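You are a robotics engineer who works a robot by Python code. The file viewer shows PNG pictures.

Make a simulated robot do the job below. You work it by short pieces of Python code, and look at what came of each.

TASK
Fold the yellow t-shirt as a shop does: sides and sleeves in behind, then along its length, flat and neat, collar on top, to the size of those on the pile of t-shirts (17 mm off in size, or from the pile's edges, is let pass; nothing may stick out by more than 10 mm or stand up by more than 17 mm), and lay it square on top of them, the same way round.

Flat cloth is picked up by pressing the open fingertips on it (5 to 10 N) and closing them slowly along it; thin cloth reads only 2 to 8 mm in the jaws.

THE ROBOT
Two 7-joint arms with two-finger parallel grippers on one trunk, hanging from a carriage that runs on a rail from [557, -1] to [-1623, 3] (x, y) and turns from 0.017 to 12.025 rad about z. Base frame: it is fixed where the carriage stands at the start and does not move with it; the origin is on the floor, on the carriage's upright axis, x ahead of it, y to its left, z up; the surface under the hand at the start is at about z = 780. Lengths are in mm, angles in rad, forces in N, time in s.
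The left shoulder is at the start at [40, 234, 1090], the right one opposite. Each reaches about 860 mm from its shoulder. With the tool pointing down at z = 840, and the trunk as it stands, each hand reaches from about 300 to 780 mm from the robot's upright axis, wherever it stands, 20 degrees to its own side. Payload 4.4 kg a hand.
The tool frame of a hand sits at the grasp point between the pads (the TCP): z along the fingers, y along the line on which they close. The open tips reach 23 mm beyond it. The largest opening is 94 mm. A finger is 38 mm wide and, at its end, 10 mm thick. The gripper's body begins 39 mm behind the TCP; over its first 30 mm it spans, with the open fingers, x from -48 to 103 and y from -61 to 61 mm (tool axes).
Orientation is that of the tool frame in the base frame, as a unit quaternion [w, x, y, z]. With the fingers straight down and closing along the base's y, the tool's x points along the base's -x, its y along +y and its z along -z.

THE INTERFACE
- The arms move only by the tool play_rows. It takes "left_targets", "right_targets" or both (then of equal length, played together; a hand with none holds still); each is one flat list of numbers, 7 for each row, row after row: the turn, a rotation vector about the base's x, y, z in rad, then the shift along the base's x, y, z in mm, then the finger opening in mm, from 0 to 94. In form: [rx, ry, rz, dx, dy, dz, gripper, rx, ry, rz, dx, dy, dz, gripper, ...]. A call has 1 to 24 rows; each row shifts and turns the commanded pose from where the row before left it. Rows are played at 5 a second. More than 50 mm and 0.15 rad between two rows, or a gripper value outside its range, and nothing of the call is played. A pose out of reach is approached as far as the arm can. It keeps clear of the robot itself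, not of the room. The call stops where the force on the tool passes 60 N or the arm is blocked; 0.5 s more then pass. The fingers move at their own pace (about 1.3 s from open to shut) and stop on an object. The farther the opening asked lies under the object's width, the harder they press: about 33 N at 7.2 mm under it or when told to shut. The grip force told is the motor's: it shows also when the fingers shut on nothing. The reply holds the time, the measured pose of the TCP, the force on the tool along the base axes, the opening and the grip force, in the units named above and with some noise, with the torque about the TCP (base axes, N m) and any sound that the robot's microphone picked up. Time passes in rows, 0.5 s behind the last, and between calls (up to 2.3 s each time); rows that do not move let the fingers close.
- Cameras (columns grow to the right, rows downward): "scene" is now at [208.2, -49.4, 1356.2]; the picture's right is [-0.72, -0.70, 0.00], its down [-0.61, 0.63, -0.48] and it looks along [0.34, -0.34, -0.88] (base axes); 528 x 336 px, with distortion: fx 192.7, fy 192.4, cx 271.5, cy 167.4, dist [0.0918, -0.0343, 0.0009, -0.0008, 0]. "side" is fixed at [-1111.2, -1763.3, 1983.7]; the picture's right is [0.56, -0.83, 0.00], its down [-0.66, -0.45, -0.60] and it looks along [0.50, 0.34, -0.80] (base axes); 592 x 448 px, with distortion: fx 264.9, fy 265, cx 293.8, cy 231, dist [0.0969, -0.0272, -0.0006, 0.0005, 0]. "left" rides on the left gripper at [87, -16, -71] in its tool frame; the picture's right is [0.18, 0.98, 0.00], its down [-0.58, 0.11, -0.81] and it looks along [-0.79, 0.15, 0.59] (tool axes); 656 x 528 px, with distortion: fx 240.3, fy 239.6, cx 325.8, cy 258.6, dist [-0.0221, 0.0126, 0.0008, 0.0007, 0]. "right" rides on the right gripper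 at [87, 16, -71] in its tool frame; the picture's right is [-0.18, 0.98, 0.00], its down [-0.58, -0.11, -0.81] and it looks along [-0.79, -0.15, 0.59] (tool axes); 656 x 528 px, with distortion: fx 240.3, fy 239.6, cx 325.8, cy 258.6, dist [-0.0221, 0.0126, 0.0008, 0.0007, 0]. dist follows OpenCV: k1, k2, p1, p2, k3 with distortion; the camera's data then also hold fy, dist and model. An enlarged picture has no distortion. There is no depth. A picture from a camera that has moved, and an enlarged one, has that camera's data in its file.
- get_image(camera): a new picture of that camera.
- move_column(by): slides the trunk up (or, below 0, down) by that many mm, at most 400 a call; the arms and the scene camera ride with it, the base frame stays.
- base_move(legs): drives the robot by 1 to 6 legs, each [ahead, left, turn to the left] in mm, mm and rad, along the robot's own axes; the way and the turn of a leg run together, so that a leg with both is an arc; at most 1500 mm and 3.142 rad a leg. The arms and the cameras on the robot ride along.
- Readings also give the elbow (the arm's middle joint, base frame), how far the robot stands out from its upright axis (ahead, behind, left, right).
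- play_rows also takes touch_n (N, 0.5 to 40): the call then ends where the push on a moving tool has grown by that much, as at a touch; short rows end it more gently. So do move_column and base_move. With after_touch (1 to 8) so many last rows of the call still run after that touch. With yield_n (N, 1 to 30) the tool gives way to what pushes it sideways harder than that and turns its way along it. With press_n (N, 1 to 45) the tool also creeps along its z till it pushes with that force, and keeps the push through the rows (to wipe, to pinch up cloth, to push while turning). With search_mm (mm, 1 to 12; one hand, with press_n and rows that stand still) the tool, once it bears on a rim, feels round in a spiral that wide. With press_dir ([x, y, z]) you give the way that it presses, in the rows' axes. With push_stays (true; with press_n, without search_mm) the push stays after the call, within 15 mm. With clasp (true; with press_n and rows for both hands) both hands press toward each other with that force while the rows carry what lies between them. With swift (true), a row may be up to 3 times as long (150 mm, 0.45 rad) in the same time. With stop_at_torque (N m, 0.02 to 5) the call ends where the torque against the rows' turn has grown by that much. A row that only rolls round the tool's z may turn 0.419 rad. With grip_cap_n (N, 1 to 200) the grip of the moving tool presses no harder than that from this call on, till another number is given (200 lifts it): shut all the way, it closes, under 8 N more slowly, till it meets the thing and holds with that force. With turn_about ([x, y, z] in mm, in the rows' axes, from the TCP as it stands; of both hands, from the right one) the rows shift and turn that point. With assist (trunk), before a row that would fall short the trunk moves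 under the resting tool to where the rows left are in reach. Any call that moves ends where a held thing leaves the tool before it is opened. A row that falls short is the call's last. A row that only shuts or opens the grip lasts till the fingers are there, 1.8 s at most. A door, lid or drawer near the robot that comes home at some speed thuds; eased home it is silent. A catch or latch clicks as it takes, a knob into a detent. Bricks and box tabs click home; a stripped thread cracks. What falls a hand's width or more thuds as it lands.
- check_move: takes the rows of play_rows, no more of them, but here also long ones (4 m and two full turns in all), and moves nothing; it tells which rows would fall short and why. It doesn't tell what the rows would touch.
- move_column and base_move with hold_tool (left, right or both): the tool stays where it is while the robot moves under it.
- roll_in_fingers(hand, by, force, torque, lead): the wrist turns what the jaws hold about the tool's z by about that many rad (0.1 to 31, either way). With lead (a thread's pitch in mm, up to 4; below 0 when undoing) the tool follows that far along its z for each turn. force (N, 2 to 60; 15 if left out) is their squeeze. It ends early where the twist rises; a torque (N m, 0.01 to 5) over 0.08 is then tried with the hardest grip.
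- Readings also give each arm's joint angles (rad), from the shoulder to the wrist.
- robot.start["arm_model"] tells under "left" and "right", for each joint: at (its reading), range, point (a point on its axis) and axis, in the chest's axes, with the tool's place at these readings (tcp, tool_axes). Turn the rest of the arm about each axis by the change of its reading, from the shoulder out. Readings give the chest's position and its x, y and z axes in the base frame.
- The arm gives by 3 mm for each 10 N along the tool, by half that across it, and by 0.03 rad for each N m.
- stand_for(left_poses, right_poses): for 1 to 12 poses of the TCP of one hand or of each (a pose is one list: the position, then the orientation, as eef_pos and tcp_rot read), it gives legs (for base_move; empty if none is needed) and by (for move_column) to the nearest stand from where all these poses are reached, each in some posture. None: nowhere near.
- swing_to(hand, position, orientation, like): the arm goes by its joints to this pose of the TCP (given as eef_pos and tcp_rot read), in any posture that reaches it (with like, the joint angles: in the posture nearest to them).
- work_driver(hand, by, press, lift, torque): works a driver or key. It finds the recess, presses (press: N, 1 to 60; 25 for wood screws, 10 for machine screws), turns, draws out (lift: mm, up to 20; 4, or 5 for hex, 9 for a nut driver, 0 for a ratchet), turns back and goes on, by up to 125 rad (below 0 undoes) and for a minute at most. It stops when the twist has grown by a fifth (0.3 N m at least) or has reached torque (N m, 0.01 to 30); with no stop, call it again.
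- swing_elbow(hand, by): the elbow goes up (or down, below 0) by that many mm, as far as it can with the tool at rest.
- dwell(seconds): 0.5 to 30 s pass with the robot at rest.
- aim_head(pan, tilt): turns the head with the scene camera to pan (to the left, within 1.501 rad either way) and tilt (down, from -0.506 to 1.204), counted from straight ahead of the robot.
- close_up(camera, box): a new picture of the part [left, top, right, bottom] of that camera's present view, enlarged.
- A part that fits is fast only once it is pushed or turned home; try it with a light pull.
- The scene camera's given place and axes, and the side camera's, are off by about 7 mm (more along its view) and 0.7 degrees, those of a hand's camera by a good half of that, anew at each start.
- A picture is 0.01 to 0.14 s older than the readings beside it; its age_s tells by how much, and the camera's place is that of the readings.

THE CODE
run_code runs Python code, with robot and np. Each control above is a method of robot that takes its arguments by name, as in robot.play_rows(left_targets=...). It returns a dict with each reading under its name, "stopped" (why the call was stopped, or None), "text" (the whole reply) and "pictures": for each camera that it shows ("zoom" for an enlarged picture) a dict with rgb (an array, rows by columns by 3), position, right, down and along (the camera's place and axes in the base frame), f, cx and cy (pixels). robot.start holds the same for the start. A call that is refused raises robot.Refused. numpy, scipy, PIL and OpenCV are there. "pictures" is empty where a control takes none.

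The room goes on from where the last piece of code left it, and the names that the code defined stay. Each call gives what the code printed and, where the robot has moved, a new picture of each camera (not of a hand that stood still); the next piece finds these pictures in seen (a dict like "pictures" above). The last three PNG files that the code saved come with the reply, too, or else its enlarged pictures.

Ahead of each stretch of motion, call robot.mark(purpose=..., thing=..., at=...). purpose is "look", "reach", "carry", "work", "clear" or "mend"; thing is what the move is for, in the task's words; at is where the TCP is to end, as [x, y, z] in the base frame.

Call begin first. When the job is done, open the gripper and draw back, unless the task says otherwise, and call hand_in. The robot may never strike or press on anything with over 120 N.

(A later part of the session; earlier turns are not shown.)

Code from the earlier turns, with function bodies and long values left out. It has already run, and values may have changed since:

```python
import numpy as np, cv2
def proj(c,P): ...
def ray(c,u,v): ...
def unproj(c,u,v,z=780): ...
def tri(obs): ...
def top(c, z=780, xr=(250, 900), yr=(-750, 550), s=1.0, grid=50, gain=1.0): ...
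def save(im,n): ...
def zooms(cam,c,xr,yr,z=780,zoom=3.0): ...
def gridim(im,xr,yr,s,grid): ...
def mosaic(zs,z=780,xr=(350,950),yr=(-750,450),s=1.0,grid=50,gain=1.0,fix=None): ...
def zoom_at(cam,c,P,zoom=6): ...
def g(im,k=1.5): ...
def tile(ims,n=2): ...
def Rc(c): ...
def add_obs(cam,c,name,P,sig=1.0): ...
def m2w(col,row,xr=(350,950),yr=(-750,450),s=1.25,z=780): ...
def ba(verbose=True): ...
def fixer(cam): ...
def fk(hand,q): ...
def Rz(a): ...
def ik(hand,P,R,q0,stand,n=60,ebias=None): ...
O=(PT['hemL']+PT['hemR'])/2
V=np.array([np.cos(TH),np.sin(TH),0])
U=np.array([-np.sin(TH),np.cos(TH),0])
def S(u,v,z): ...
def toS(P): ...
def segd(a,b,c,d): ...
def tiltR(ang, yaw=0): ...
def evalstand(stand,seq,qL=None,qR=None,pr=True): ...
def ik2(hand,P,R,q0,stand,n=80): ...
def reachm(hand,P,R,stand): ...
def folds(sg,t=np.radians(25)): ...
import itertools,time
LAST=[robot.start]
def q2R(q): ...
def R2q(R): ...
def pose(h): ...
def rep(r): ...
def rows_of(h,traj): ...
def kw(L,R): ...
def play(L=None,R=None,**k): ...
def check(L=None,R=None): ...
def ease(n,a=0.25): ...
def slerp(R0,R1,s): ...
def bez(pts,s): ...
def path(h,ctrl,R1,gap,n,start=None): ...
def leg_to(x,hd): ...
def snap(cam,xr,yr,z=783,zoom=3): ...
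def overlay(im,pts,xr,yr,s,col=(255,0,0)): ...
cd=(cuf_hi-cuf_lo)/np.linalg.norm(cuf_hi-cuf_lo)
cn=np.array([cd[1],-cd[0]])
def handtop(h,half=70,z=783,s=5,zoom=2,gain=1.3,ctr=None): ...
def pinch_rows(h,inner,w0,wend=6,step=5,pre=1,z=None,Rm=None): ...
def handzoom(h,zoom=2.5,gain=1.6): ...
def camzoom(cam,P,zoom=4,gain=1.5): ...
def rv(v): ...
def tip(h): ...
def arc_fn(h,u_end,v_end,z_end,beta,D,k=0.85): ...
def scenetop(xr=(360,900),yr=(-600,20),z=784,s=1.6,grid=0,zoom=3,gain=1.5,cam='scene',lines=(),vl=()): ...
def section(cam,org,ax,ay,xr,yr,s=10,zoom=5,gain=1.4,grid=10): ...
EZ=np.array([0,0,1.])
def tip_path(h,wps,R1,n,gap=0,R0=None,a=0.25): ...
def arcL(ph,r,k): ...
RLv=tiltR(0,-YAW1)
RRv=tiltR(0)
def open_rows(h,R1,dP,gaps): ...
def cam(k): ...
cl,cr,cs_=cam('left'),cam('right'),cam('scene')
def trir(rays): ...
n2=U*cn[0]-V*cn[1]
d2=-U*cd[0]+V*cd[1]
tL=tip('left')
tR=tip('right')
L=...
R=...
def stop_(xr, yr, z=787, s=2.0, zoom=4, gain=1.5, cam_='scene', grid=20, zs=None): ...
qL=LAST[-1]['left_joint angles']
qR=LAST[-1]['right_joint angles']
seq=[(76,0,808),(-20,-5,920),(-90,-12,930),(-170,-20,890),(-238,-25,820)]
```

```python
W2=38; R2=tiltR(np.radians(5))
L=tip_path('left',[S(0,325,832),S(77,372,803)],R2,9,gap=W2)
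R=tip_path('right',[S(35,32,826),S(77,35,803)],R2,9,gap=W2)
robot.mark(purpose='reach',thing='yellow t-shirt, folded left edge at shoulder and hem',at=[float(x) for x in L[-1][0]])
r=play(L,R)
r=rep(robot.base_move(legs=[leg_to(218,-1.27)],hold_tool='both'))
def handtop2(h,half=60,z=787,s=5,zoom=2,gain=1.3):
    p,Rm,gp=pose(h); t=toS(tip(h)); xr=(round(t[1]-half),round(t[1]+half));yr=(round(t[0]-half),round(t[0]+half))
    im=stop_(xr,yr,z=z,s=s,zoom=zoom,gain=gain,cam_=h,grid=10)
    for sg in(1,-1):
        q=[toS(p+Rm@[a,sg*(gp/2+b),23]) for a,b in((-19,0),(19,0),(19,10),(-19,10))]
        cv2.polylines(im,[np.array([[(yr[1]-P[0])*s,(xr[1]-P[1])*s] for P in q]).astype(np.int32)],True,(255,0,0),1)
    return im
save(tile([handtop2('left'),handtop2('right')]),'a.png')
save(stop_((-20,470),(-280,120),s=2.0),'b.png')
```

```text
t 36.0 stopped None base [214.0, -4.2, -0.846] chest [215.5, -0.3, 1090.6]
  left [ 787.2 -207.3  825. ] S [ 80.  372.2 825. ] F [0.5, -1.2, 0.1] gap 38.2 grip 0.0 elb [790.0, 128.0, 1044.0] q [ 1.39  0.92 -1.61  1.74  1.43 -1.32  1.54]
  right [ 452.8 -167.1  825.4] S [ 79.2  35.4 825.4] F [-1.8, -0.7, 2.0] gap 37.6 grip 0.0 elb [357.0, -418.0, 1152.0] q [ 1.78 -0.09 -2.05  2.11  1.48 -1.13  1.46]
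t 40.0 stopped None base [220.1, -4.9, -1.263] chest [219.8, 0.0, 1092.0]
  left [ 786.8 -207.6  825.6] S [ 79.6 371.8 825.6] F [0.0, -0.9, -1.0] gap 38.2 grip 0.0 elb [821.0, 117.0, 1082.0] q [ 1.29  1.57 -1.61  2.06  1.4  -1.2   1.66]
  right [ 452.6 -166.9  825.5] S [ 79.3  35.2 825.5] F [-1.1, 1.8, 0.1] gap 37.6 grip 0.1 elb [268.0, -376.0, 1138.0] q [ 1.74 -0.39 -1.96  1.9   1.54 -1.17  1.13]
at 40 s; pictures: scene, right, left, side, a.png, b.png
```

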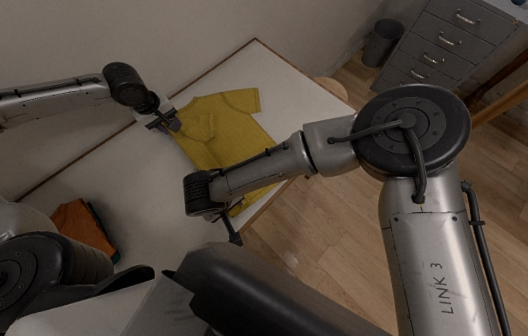

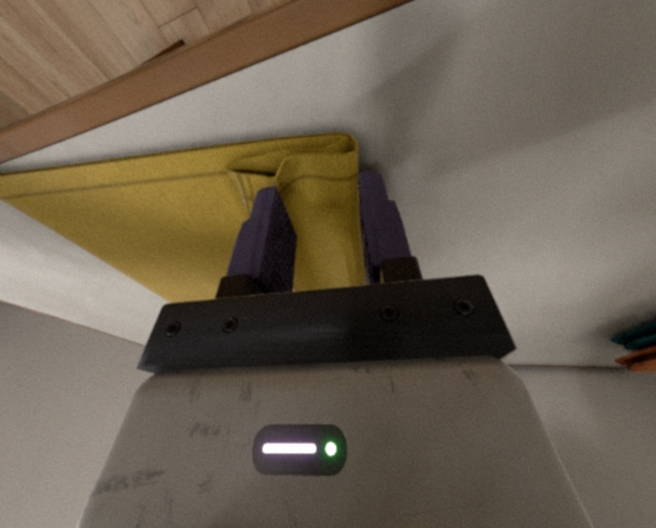

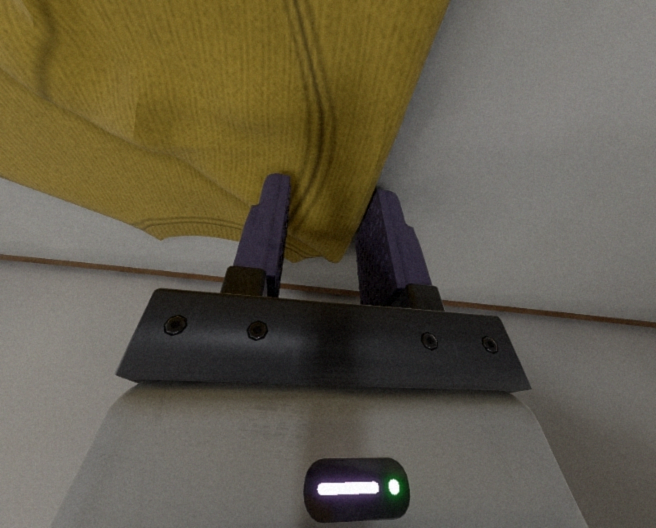

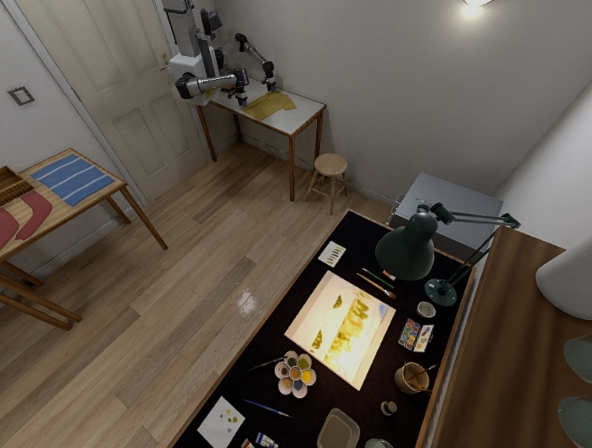

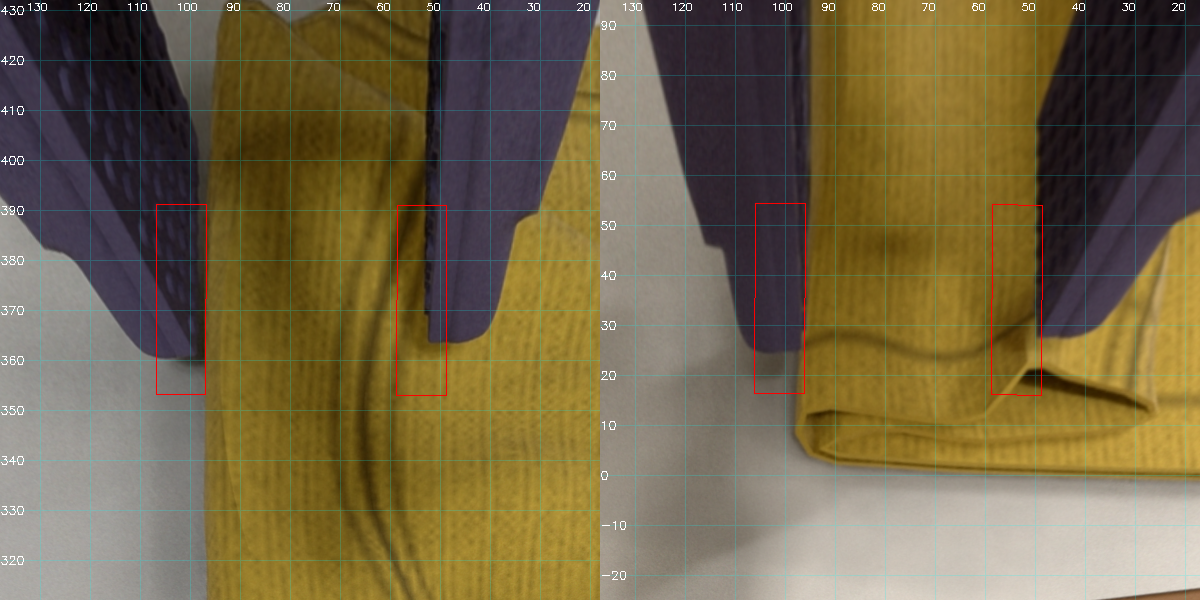

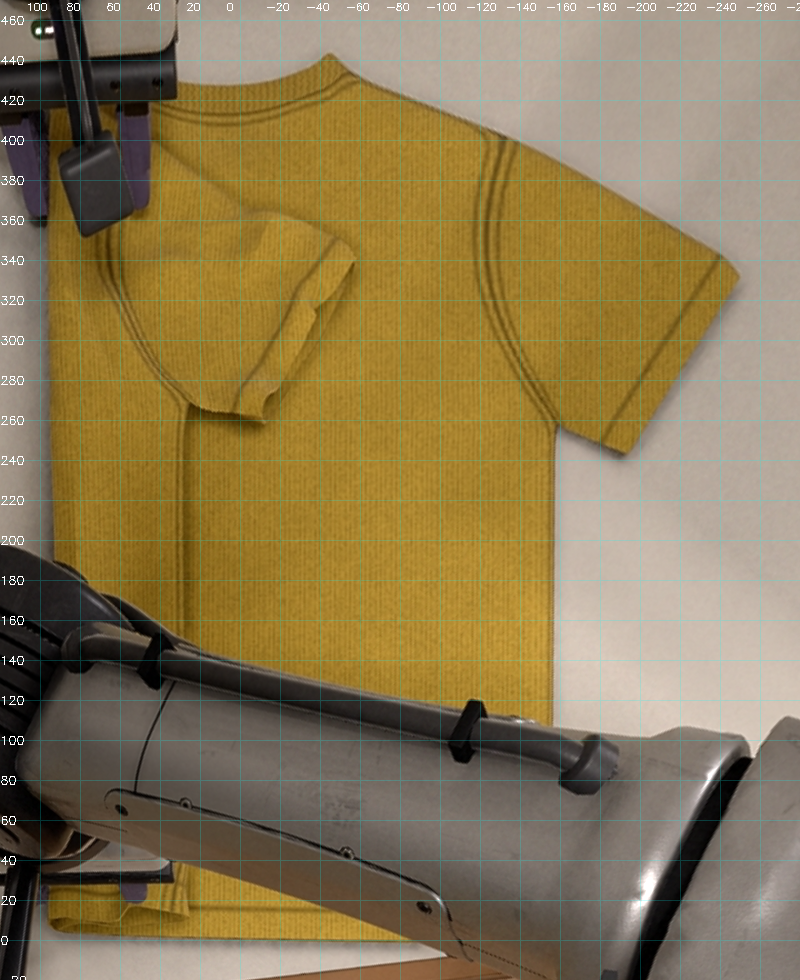

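```python
W2=40
def pinch_seq(P,Rm,inner,w0,wend,pre,step=5):
    gs=[w0]*pre+list(np.arange(w0-step,14,-step))+[0,0,0,0,0]
    return [(P+np.asarray(inner)*(w0-max(gp,wend))/2,Rm,gp) for gp in gs]
def tcp_of(T,Rm): return np.asarray(T)-Rm@[0,0,23]
inn=-R2[:,1]
PL=tcp_of(S(81,372,790),R2);PR=tcp_of(S(80,35,790),R2)
L=[(tcp_of(S(81,372,797),R2),R2,W2)]+pinch_seq(PL,R2,inn,W2,9,6)
R=[(tcp_of(S(80,35,797),R2),R2,W2)]+[(PR,R2,W2)]*(len(L)-1)
robot.mark(purpose='work',thing='yellow t-shirt, pinch the folded edge at shoulder and hem',at=[float(x) for x in L[-1][0]])
r=play(L,R,press_n=7)
save(tile([handzoom('left'),handzoom('right')]),'a.png')
```

```text
t 43.6 stopped None base [220.1, -4.8, -1.263] chest [220.0, -0.3, 1092.1]
  left [ 785.8 -221.   806.2] S [ 66.2 372.5 806.2] F [0.7, 2.3, 7.9] gap 4.1 grip 33.2 elb [824.0, 100.0, 1075.0] q [ 1.25  1.52 -1.62  2.02  1.39 -1.16  1.67]
  right [ 453.2 -165.6  805.6] S [ 80.7  35.6 805.6] F [-0.6, -0.9, 6.7] gap 40.3 grip 0.0 elb [273.0, -373.0, 1125.0] q [ 1.71 -0.4  -2.01  1.88  1.5  -1.15  1.13]
at 44 s; pictures: scene, right, left, side, a.png
```

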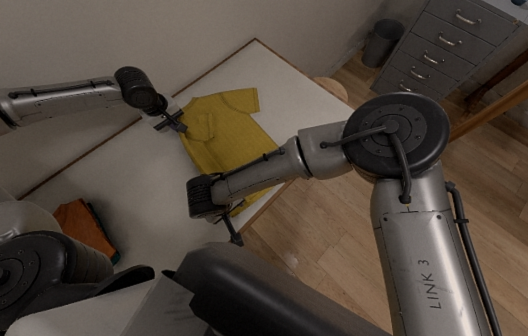

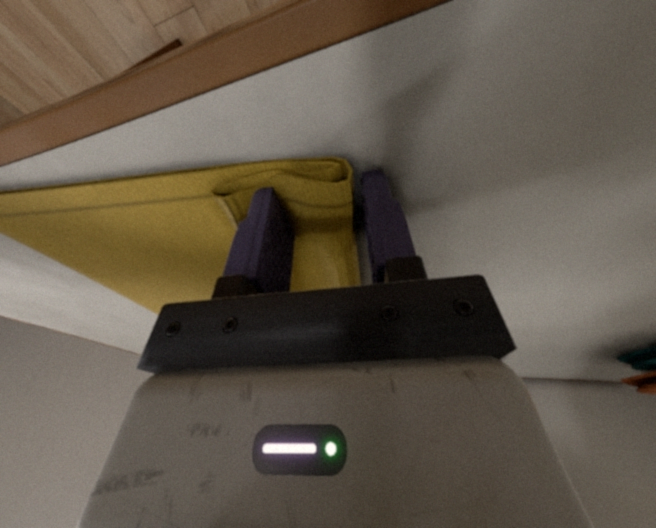

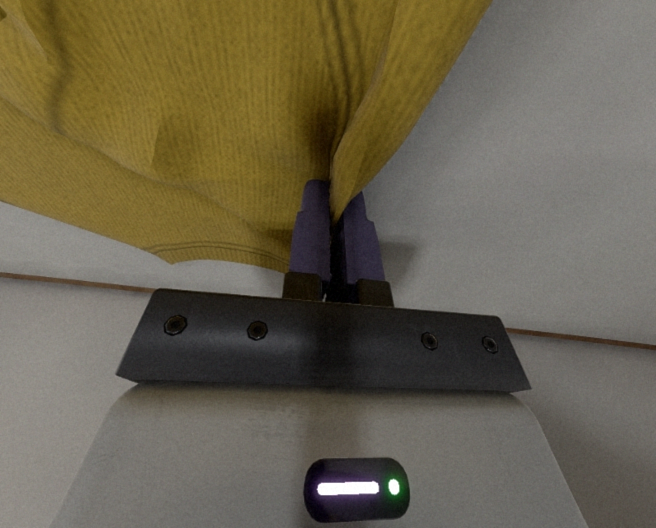

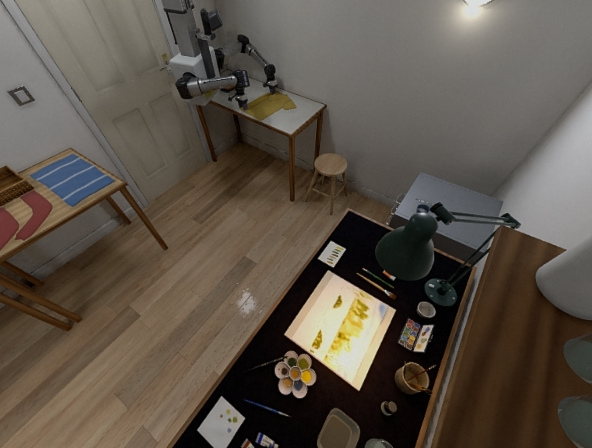

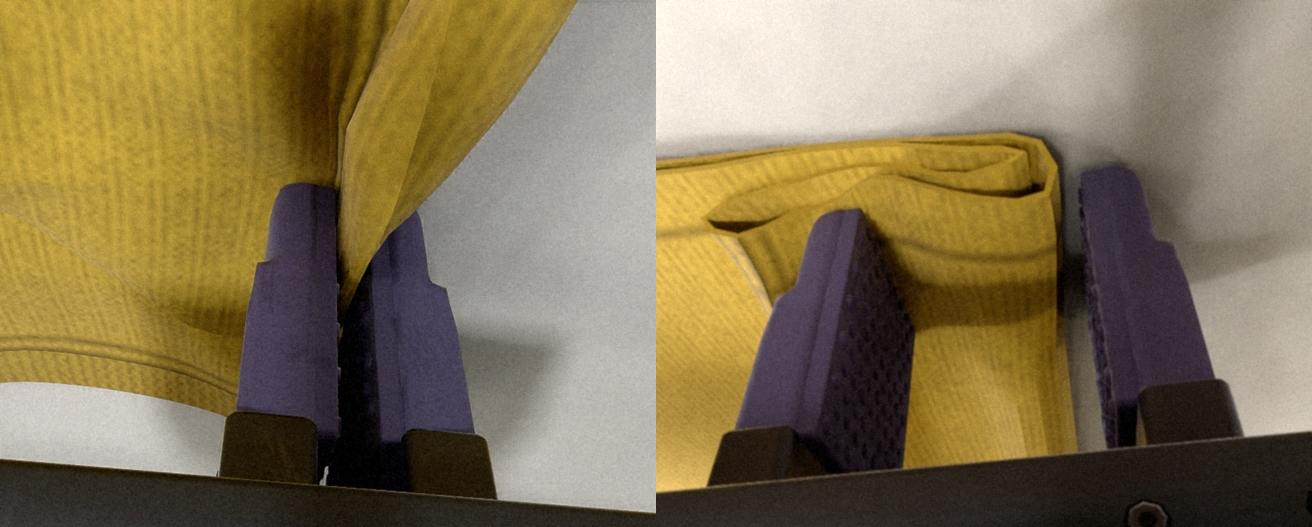

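```python
p,Rm,_=pose('right')
r=play(R=pinch_seq(p,R2,inn,W2,6,1),press_n=7)
save(tile([handzoom('left'),handzoom('right')]),'a.png')
save(stop_((-20,470),(-280,120),s=2.0),'b.png')
save(section('right',S(0,4,0),U,EZ,(100,20),(770,825),s=12,zoom=4),'c.png')
print(toS(tip('left')),toS(tip('right')))
```

```text
t 46.1 stopped None base [220.1, -4.8, -1.263] chest [220.2, -0.1, 1092.1]
  left [ 785.9 -221.   806.2] S [ 66.2 372.6 806.2] F [2.5, 1.0, 8.7] gap 4.1 grip 33.3 elb [824.0, 100.0, 1075.0] q [ 1.25  1.52 -1.62  2.02  1.39 -1.16  1.68]
  right [ 451.3 -181.3  807.2] S [ 64.9  35.6 807.2] F [0.1, 2.3, 5.7] gap 7.4 grip 9.4 elb [263.0, -382.0, 1127.0] q [ 1.71 -0.37 -2.01  1.88  1.5  -1.14  1.1 ]
[ 64.13368213 372.52770355 783.29393005] [ 62.86093502  35.67018556 784.28928027]
at 46 s; pictures: scene, right, side, a.png, b.png, c.png
```

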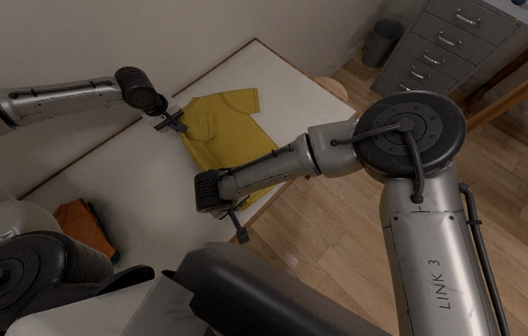

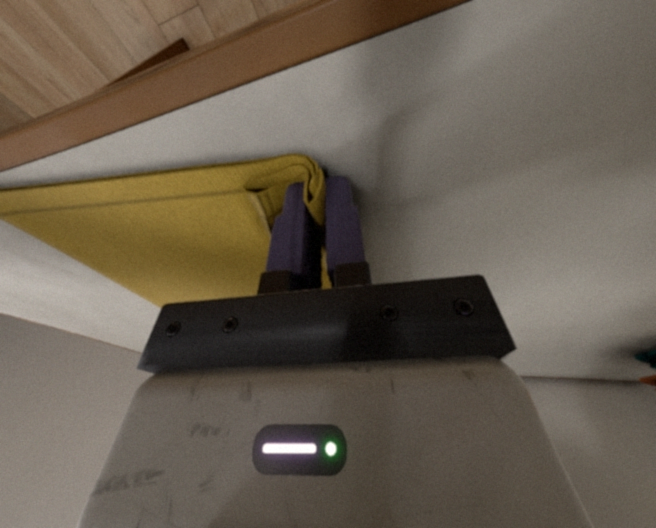

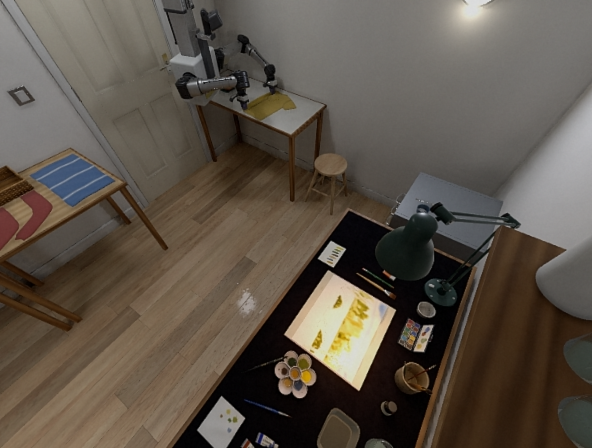

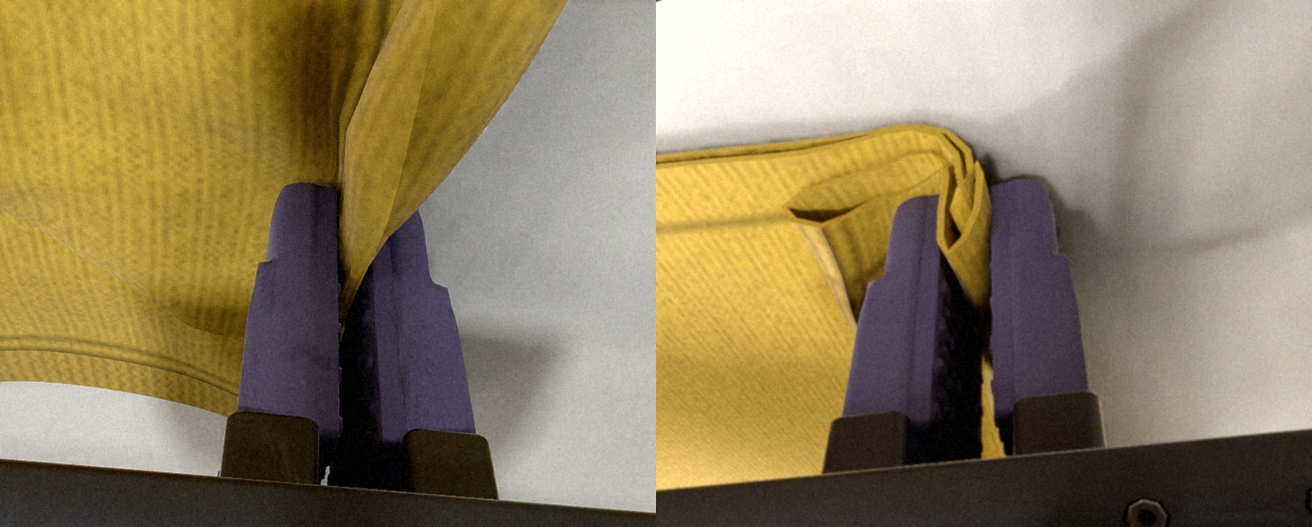

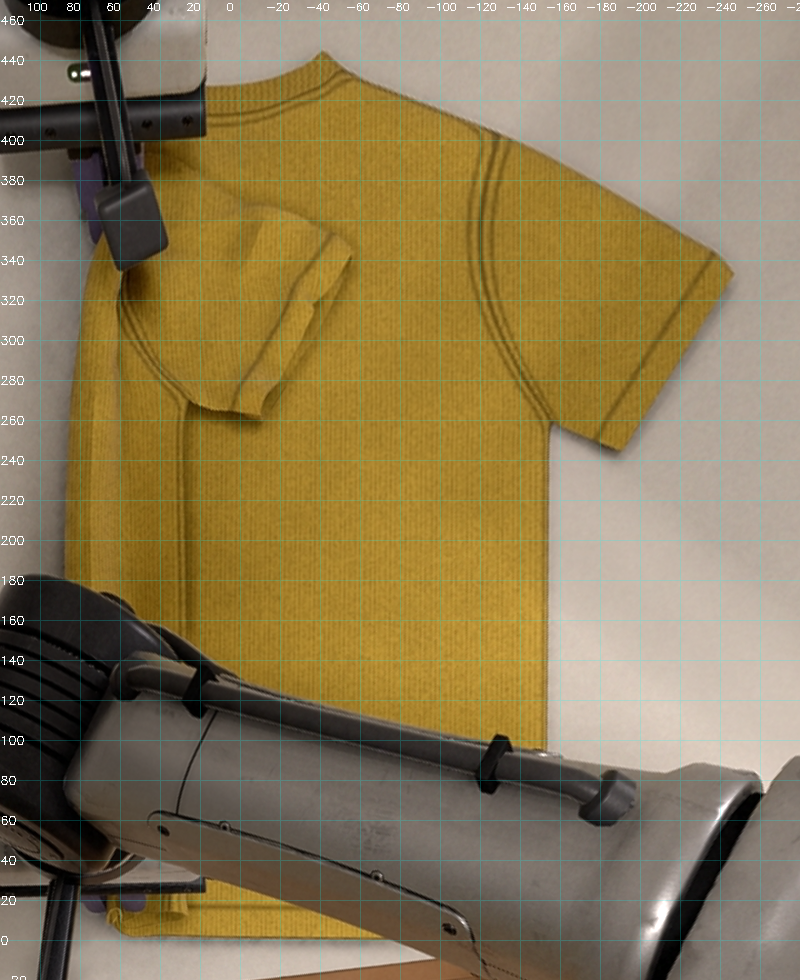

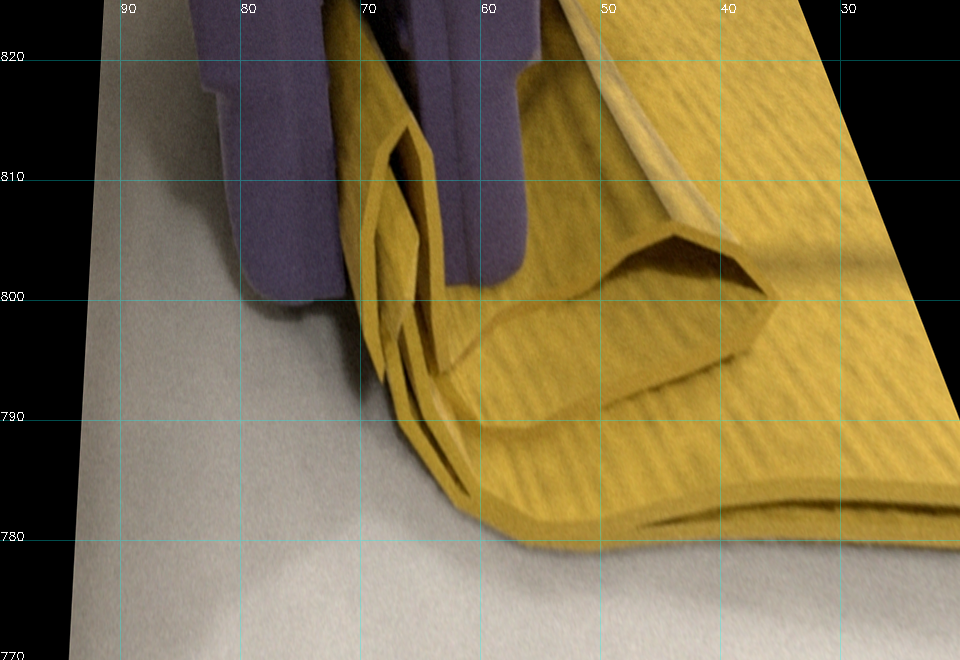

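```python
wp=[(52,45),(18,92),(-35,127),(-72,134),(-108,119),(-160,88),(-198,52),(-215,30)]
R2e=tiltR(np.radians(-20))
L=tip_path('left',[S(u,373.5,780+z) for u,z in wp],R2e,23)
R=tip_path('right',[S(u,34.5,780+z) for u,z in wp],R2e,23)
check(L+[(tcp_of(S(-255,373.5,800),R2e),R2e,0)],R+[(tcp_of(S(-255,34.5,800),R2e),R2e,0)])
```

```text
left_targets 24 max step 41.2 0.024
right_targets 24 max step 41.2 0.024
left hand would fall short: row 24 (row 24: the arm is stretched; short by 4.0 mm and 0.0 rad; the last pose is in reach with the trunk moved by -50.0 mm; with assist the robot looks for a place from which the rows are in reach)
at 46 s; pictures: scene, side
```

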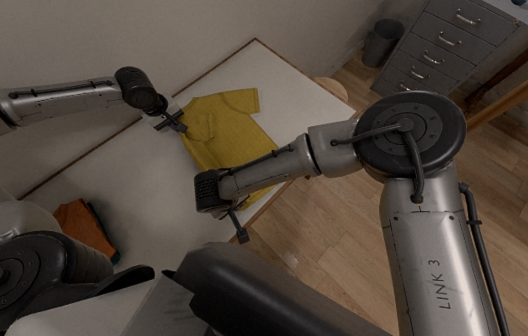

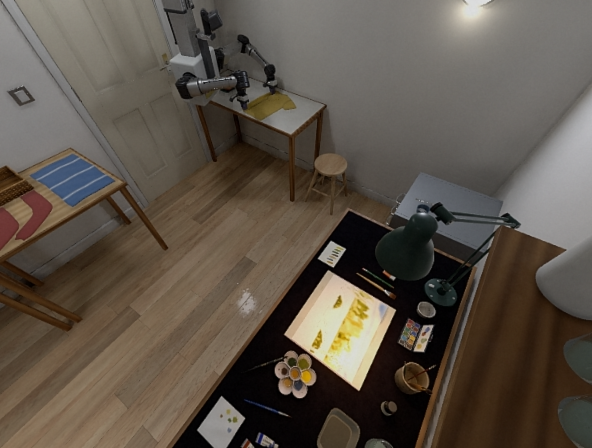

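```python
R2m=tiltR(np.radians(-6))
L=tip_path('left',[S(u,373.5,780+z) for u,z in wp[:4]],R2m,13)
R=tip_path('right',[S(u,34.5,780+z) for u,z in wp[:4]],R2m,13)
robot.mark(purpose='work',thing='yellow t-shirt, fold the right side and sleeve in behind',at=[float(x) for x in tcp_of(S(-232,373.5,797),R2e)])
r=play(L,R)
save(tile([camzoom('side',S(-80,220,830),6,1.4),camzoom('scene',S(-70,300,830),3,1.5),handzoom('left',1.3),handzoom('right',1.3)]),'a.png')
```

```text
t 49.2 stopped None base [220.1, -4.9, -1.263] chest [219.5, 0.0, 1091.9]
  left [ 768.4 -360.4  934.2] S [-74.3 372.2 934.2] F [-0.4, 0.9, 0.1] gap 4.1 grip 32.7 elb [820.0, -55.0, 1082.0] q [ 1.5   1.11 -1.47  1.68  1.56 -1.72  1.71]
  right [ 431.7 -320.3  935. ] S [-75.5  33.1 935. ] F [0.4, 0.3, 1.4] gap 7.0 grip 7.9 elb [131.0, -459.0, 1153.0] q [ 1.75  0.05 -1.73  1.82  1.8  -1.32  0.58]
at 50 s; pictures: scene, right, left, side, a.png
```

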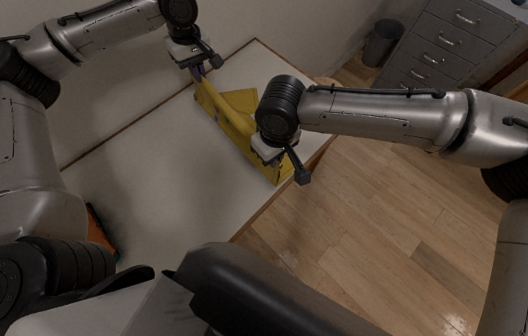

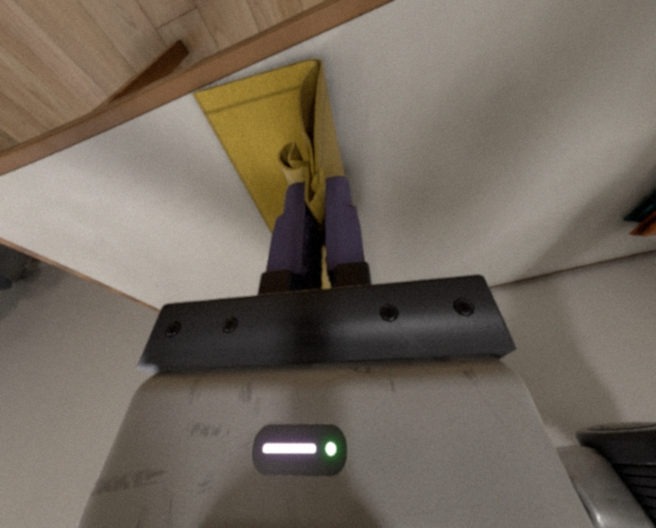

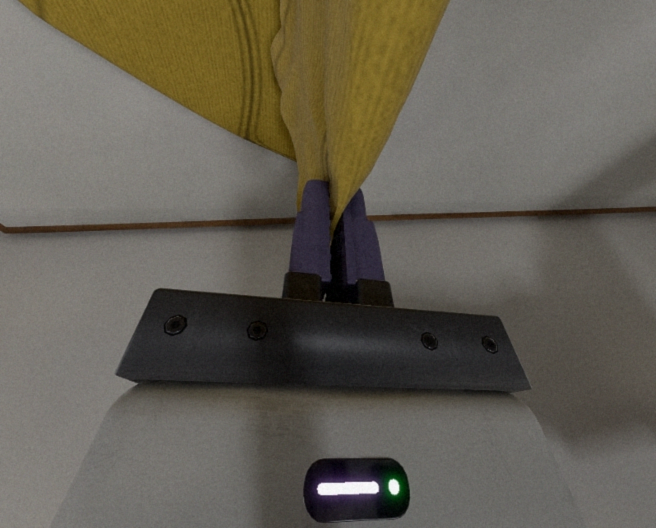

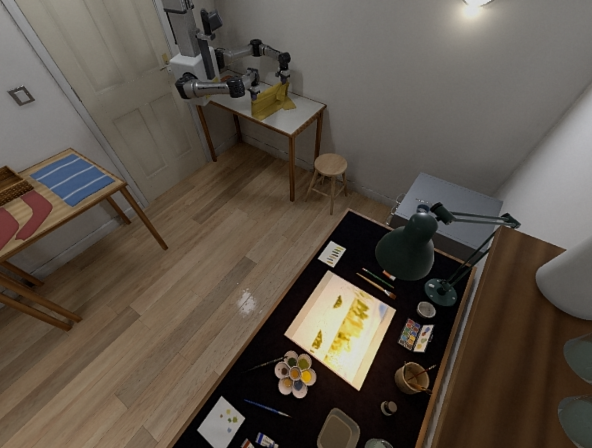

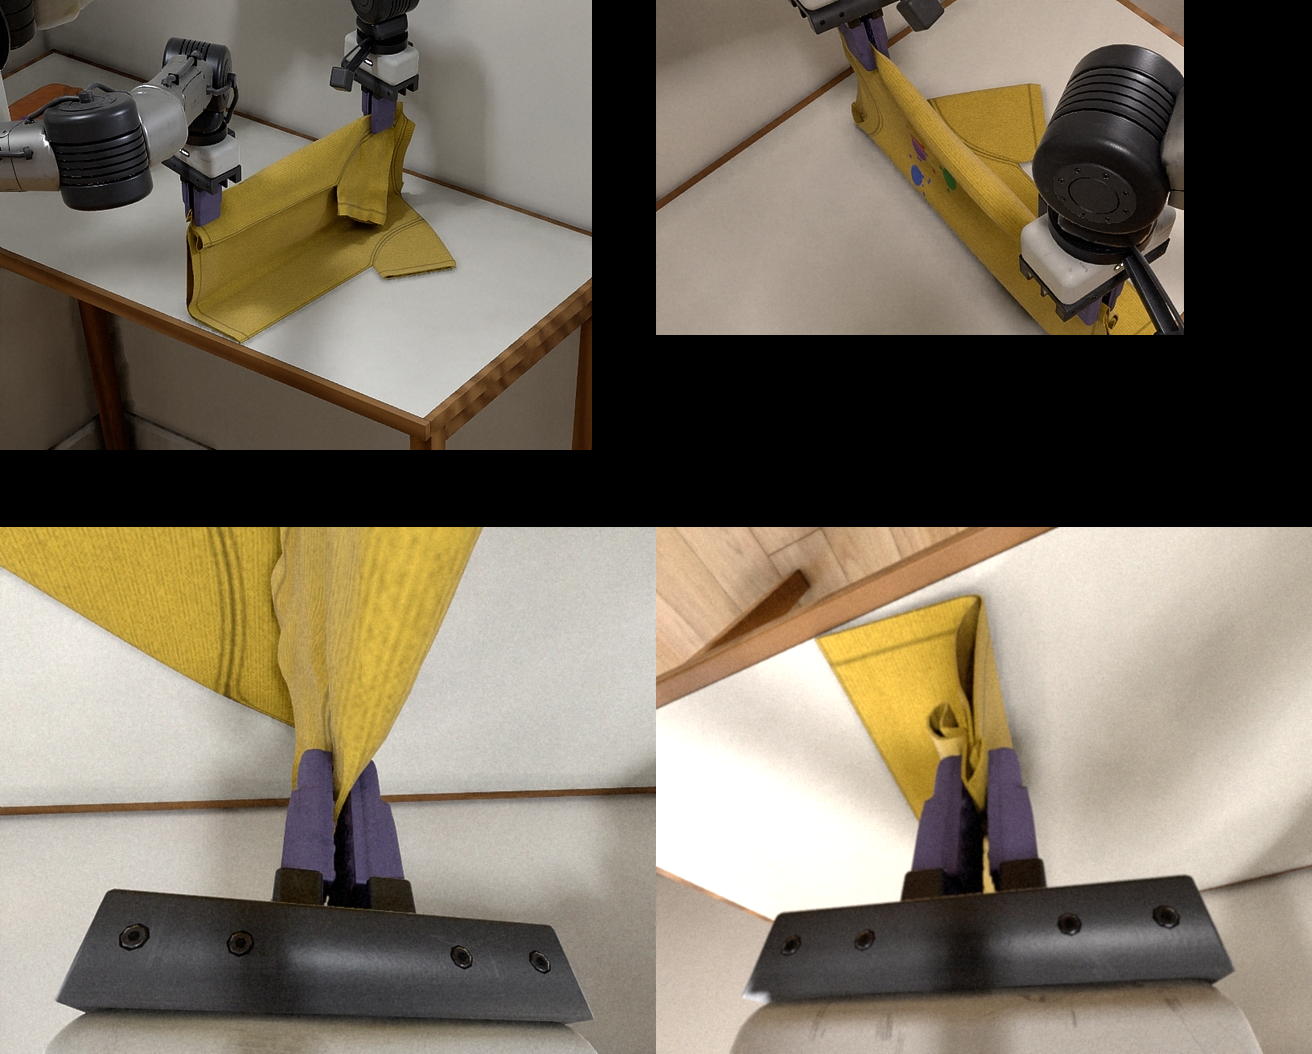

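```python
wp2=[(-108,117),(-160,86),(-198,52),(-217,28)]
L=tip_path('left',[S(u,373,780+z) for u,z in wp2],R2e,13)
R=tip_path('right',[S(u,34,780+z) for u,z in wp2],R2e,13)
r=play(L,R)
save(tile([camzoom('side',S(-170,220,800),6,1.4),camzoom('scene',S(-170,300,800),3,1.5),handzoom('left',1.3),handzoom('right',1.3)]),'a.png')
save(stop_((-20,470),(-320,0),s=2.0),'b.png')
save(section('right',S(0,2,0),U,EZ,(-70,-260),(770,850),s=6,zoom=1.5),'c.png')
print(toS(tip('left')),toS(tip('right')))
```

```text
t 53.1 stopped None base [220.1, -4.9, -1.263] chest [219.5, 0.1, 1092.4]
  left [ 751.  -509.6  829.3] S [-224.5  373.1  829.3] F [-1.2, 0.3, -0.7] gap 4.0 grip 32.7 elb [702.0, -245.0, 1036.0] q [ 1.4   0.5  -1.58  0.76  1.48 -1.75  1.41]
  right [ 414.2 -468.3  829.5] S [-224.5   33.7  829.5] F [-0.9, 1.2, 1.6] gap 6.8 grip 7.5 elb [92.0, -473.0, 1052.0] q [ 1.48  0.16 -1.75  1.35  1.88 -1.35 -0.01]
[-216.59657813  373.08673361  807.69786221] [-216.68815917   33.72428799  807.8660473 ]
at 53 s; pictures: scene, right, left, side, a.png, b.png, c.png
```

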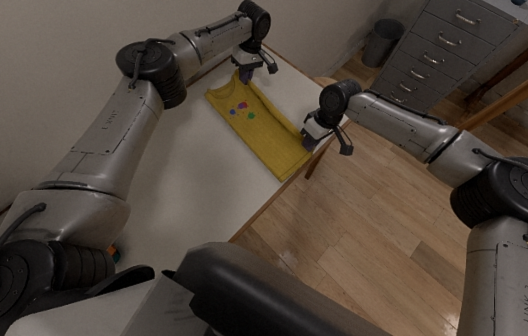

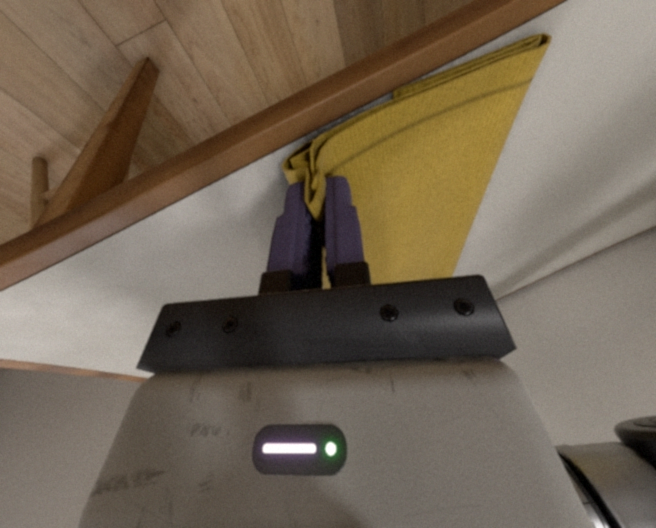

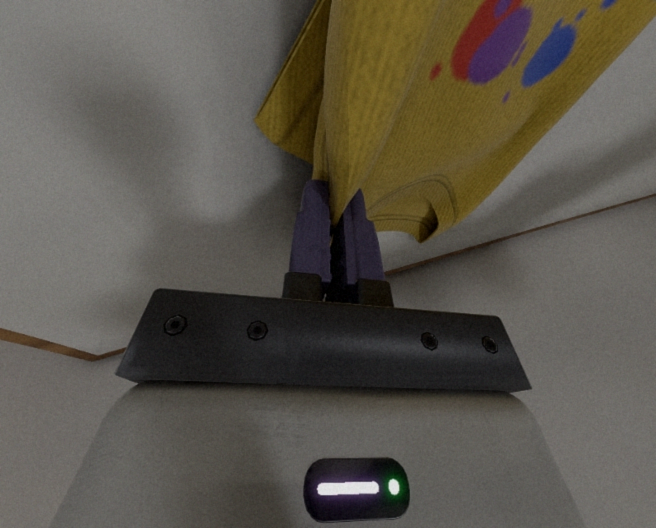

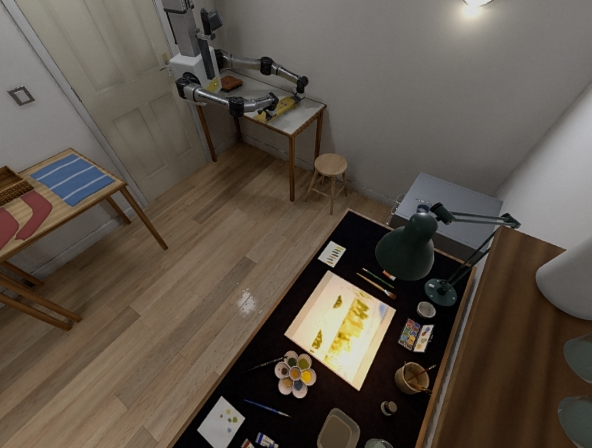

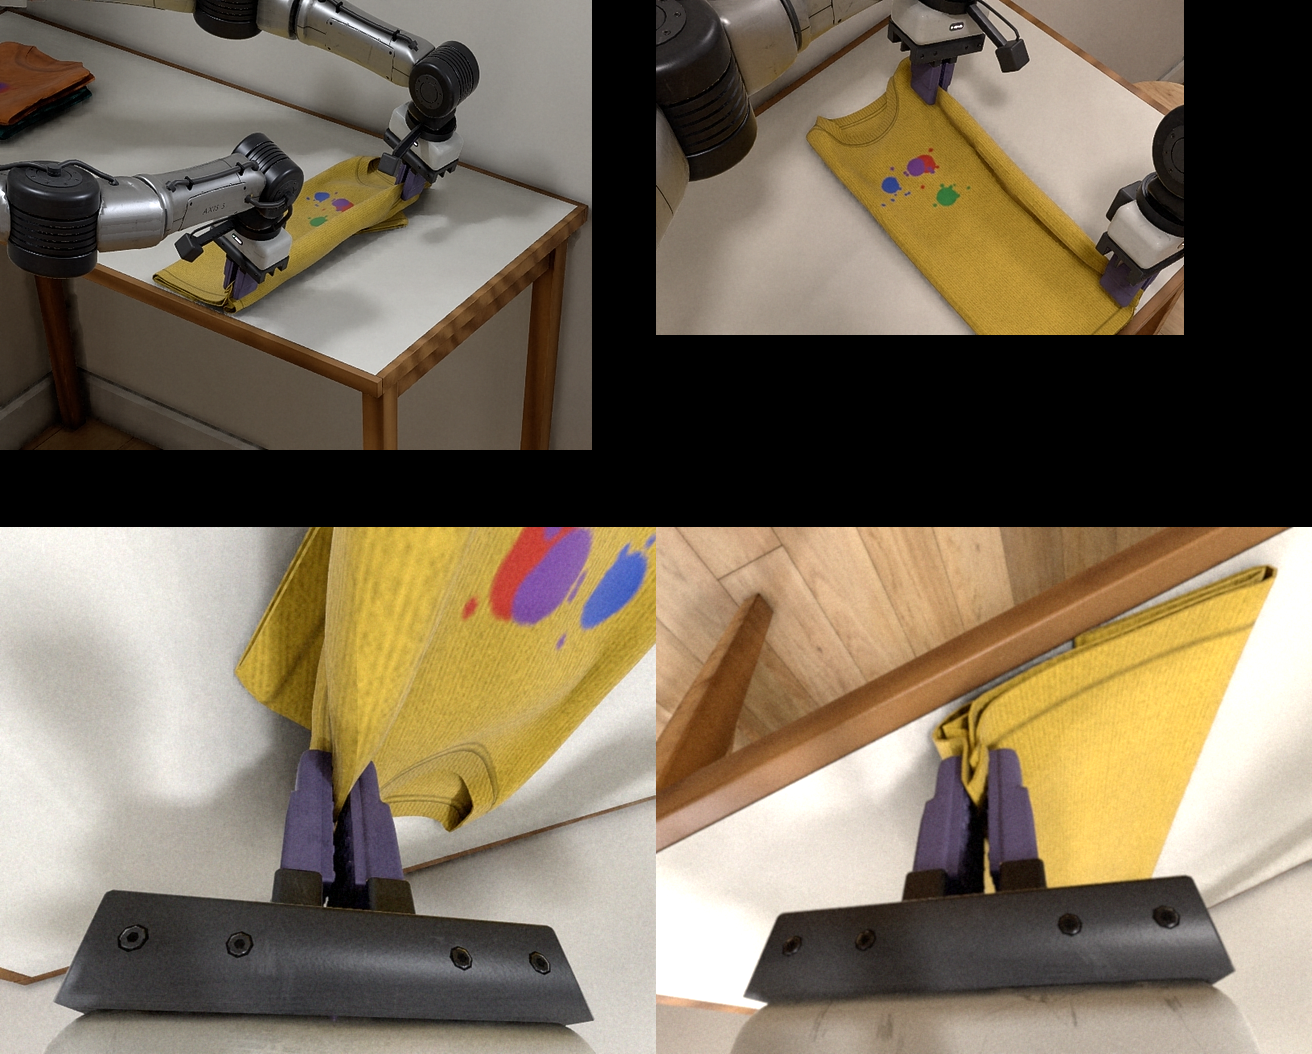

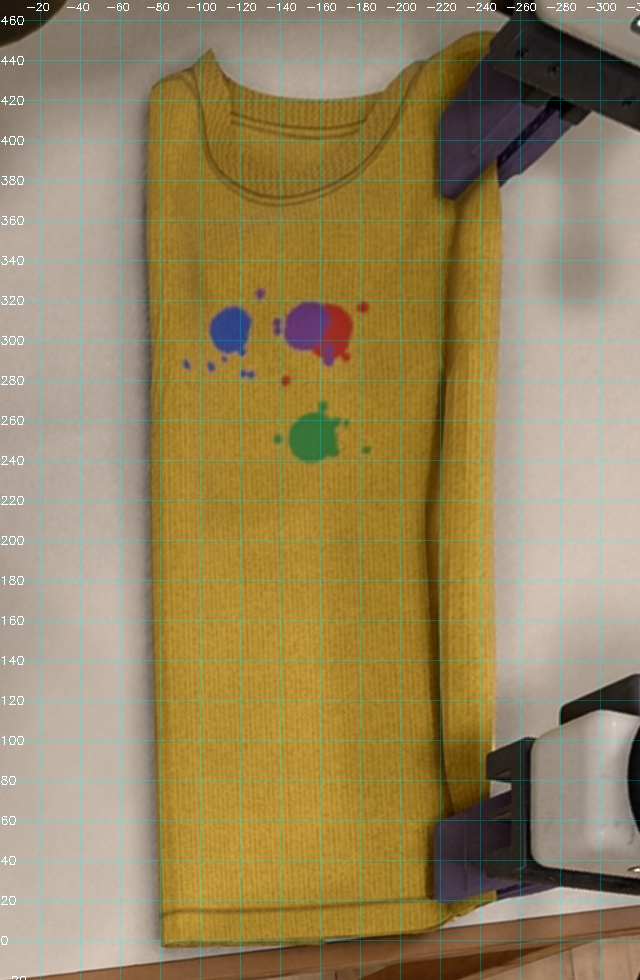

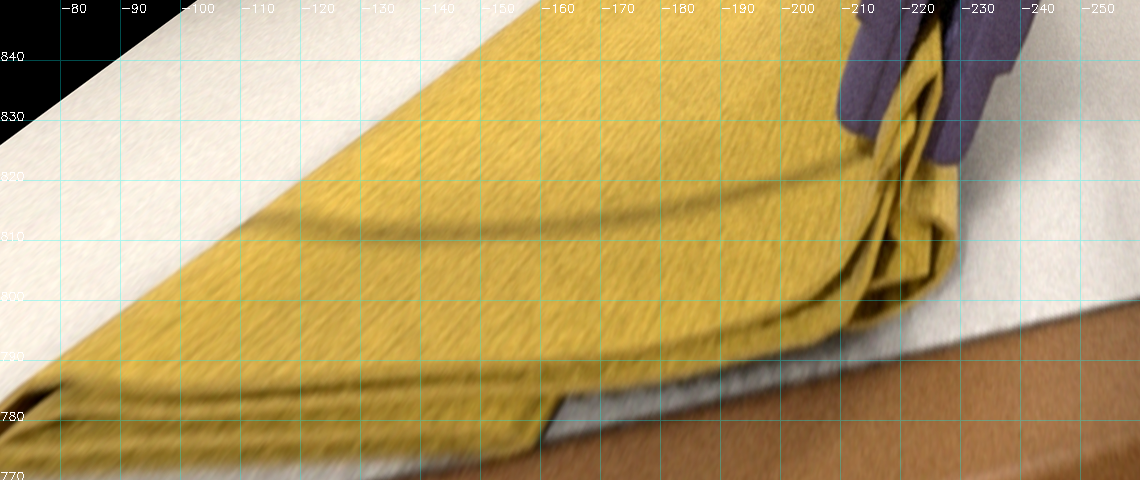

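```python
L=tip_path('left',[S(-230,373,803),S(-240,373,797)],R2e,6)
R=tip_path('right',[S(-234,34,803),S(-248,34,795)],R2e,6)
r=play(L,R)
save(tile([camzoom('side',S(-170,220,800),6,1.4),camzoom('scene',S(-170,300,800),3,1.5),handzoom('left',1.3),handzoom('right',1.3)]),'a.png')
save(stop_((-20,470),(-320,0),s=2.0),'b.png')
save(section('right',S(0,2,0),U,EZ,(-90,-280),(770,850),s=6,zoom=1.5),'c.png')
print(toS(tip('left')),toS(tip('right')))
```

```text
t 54.8 stopped None base [220.1, -4.8, -1.263] chest [219.6, 0.1, 1092.4]
  left [ 748.7 -533.1  818.5] S [-248.1  373.6  818.5] F [1.7, -0.2, 0.3] gap 4.0 grip 33.0 elb [657.0, -278.0, 1029.0] q [ 1.4   0.35 -1.58  0.48  1.46 -1.73  1.28]
  right [ 411.2 -499.5  817.2] S [-255.8   34.6  817.2] F [0.7, 0.1, 2.3] gap 6.8 grip 6.8 elb [97.0, -470.0, 1042.0] q [ 1.45  0.15 -1.74  1.23  1.87 -1.38 -0.12]
[-240.20397325  373.61115781  796.89709202] [-247.97879972   34.54164857  795.58144728]
at 55 s; pictures: scene, right, left, side, a.png, b.png, c.png
```

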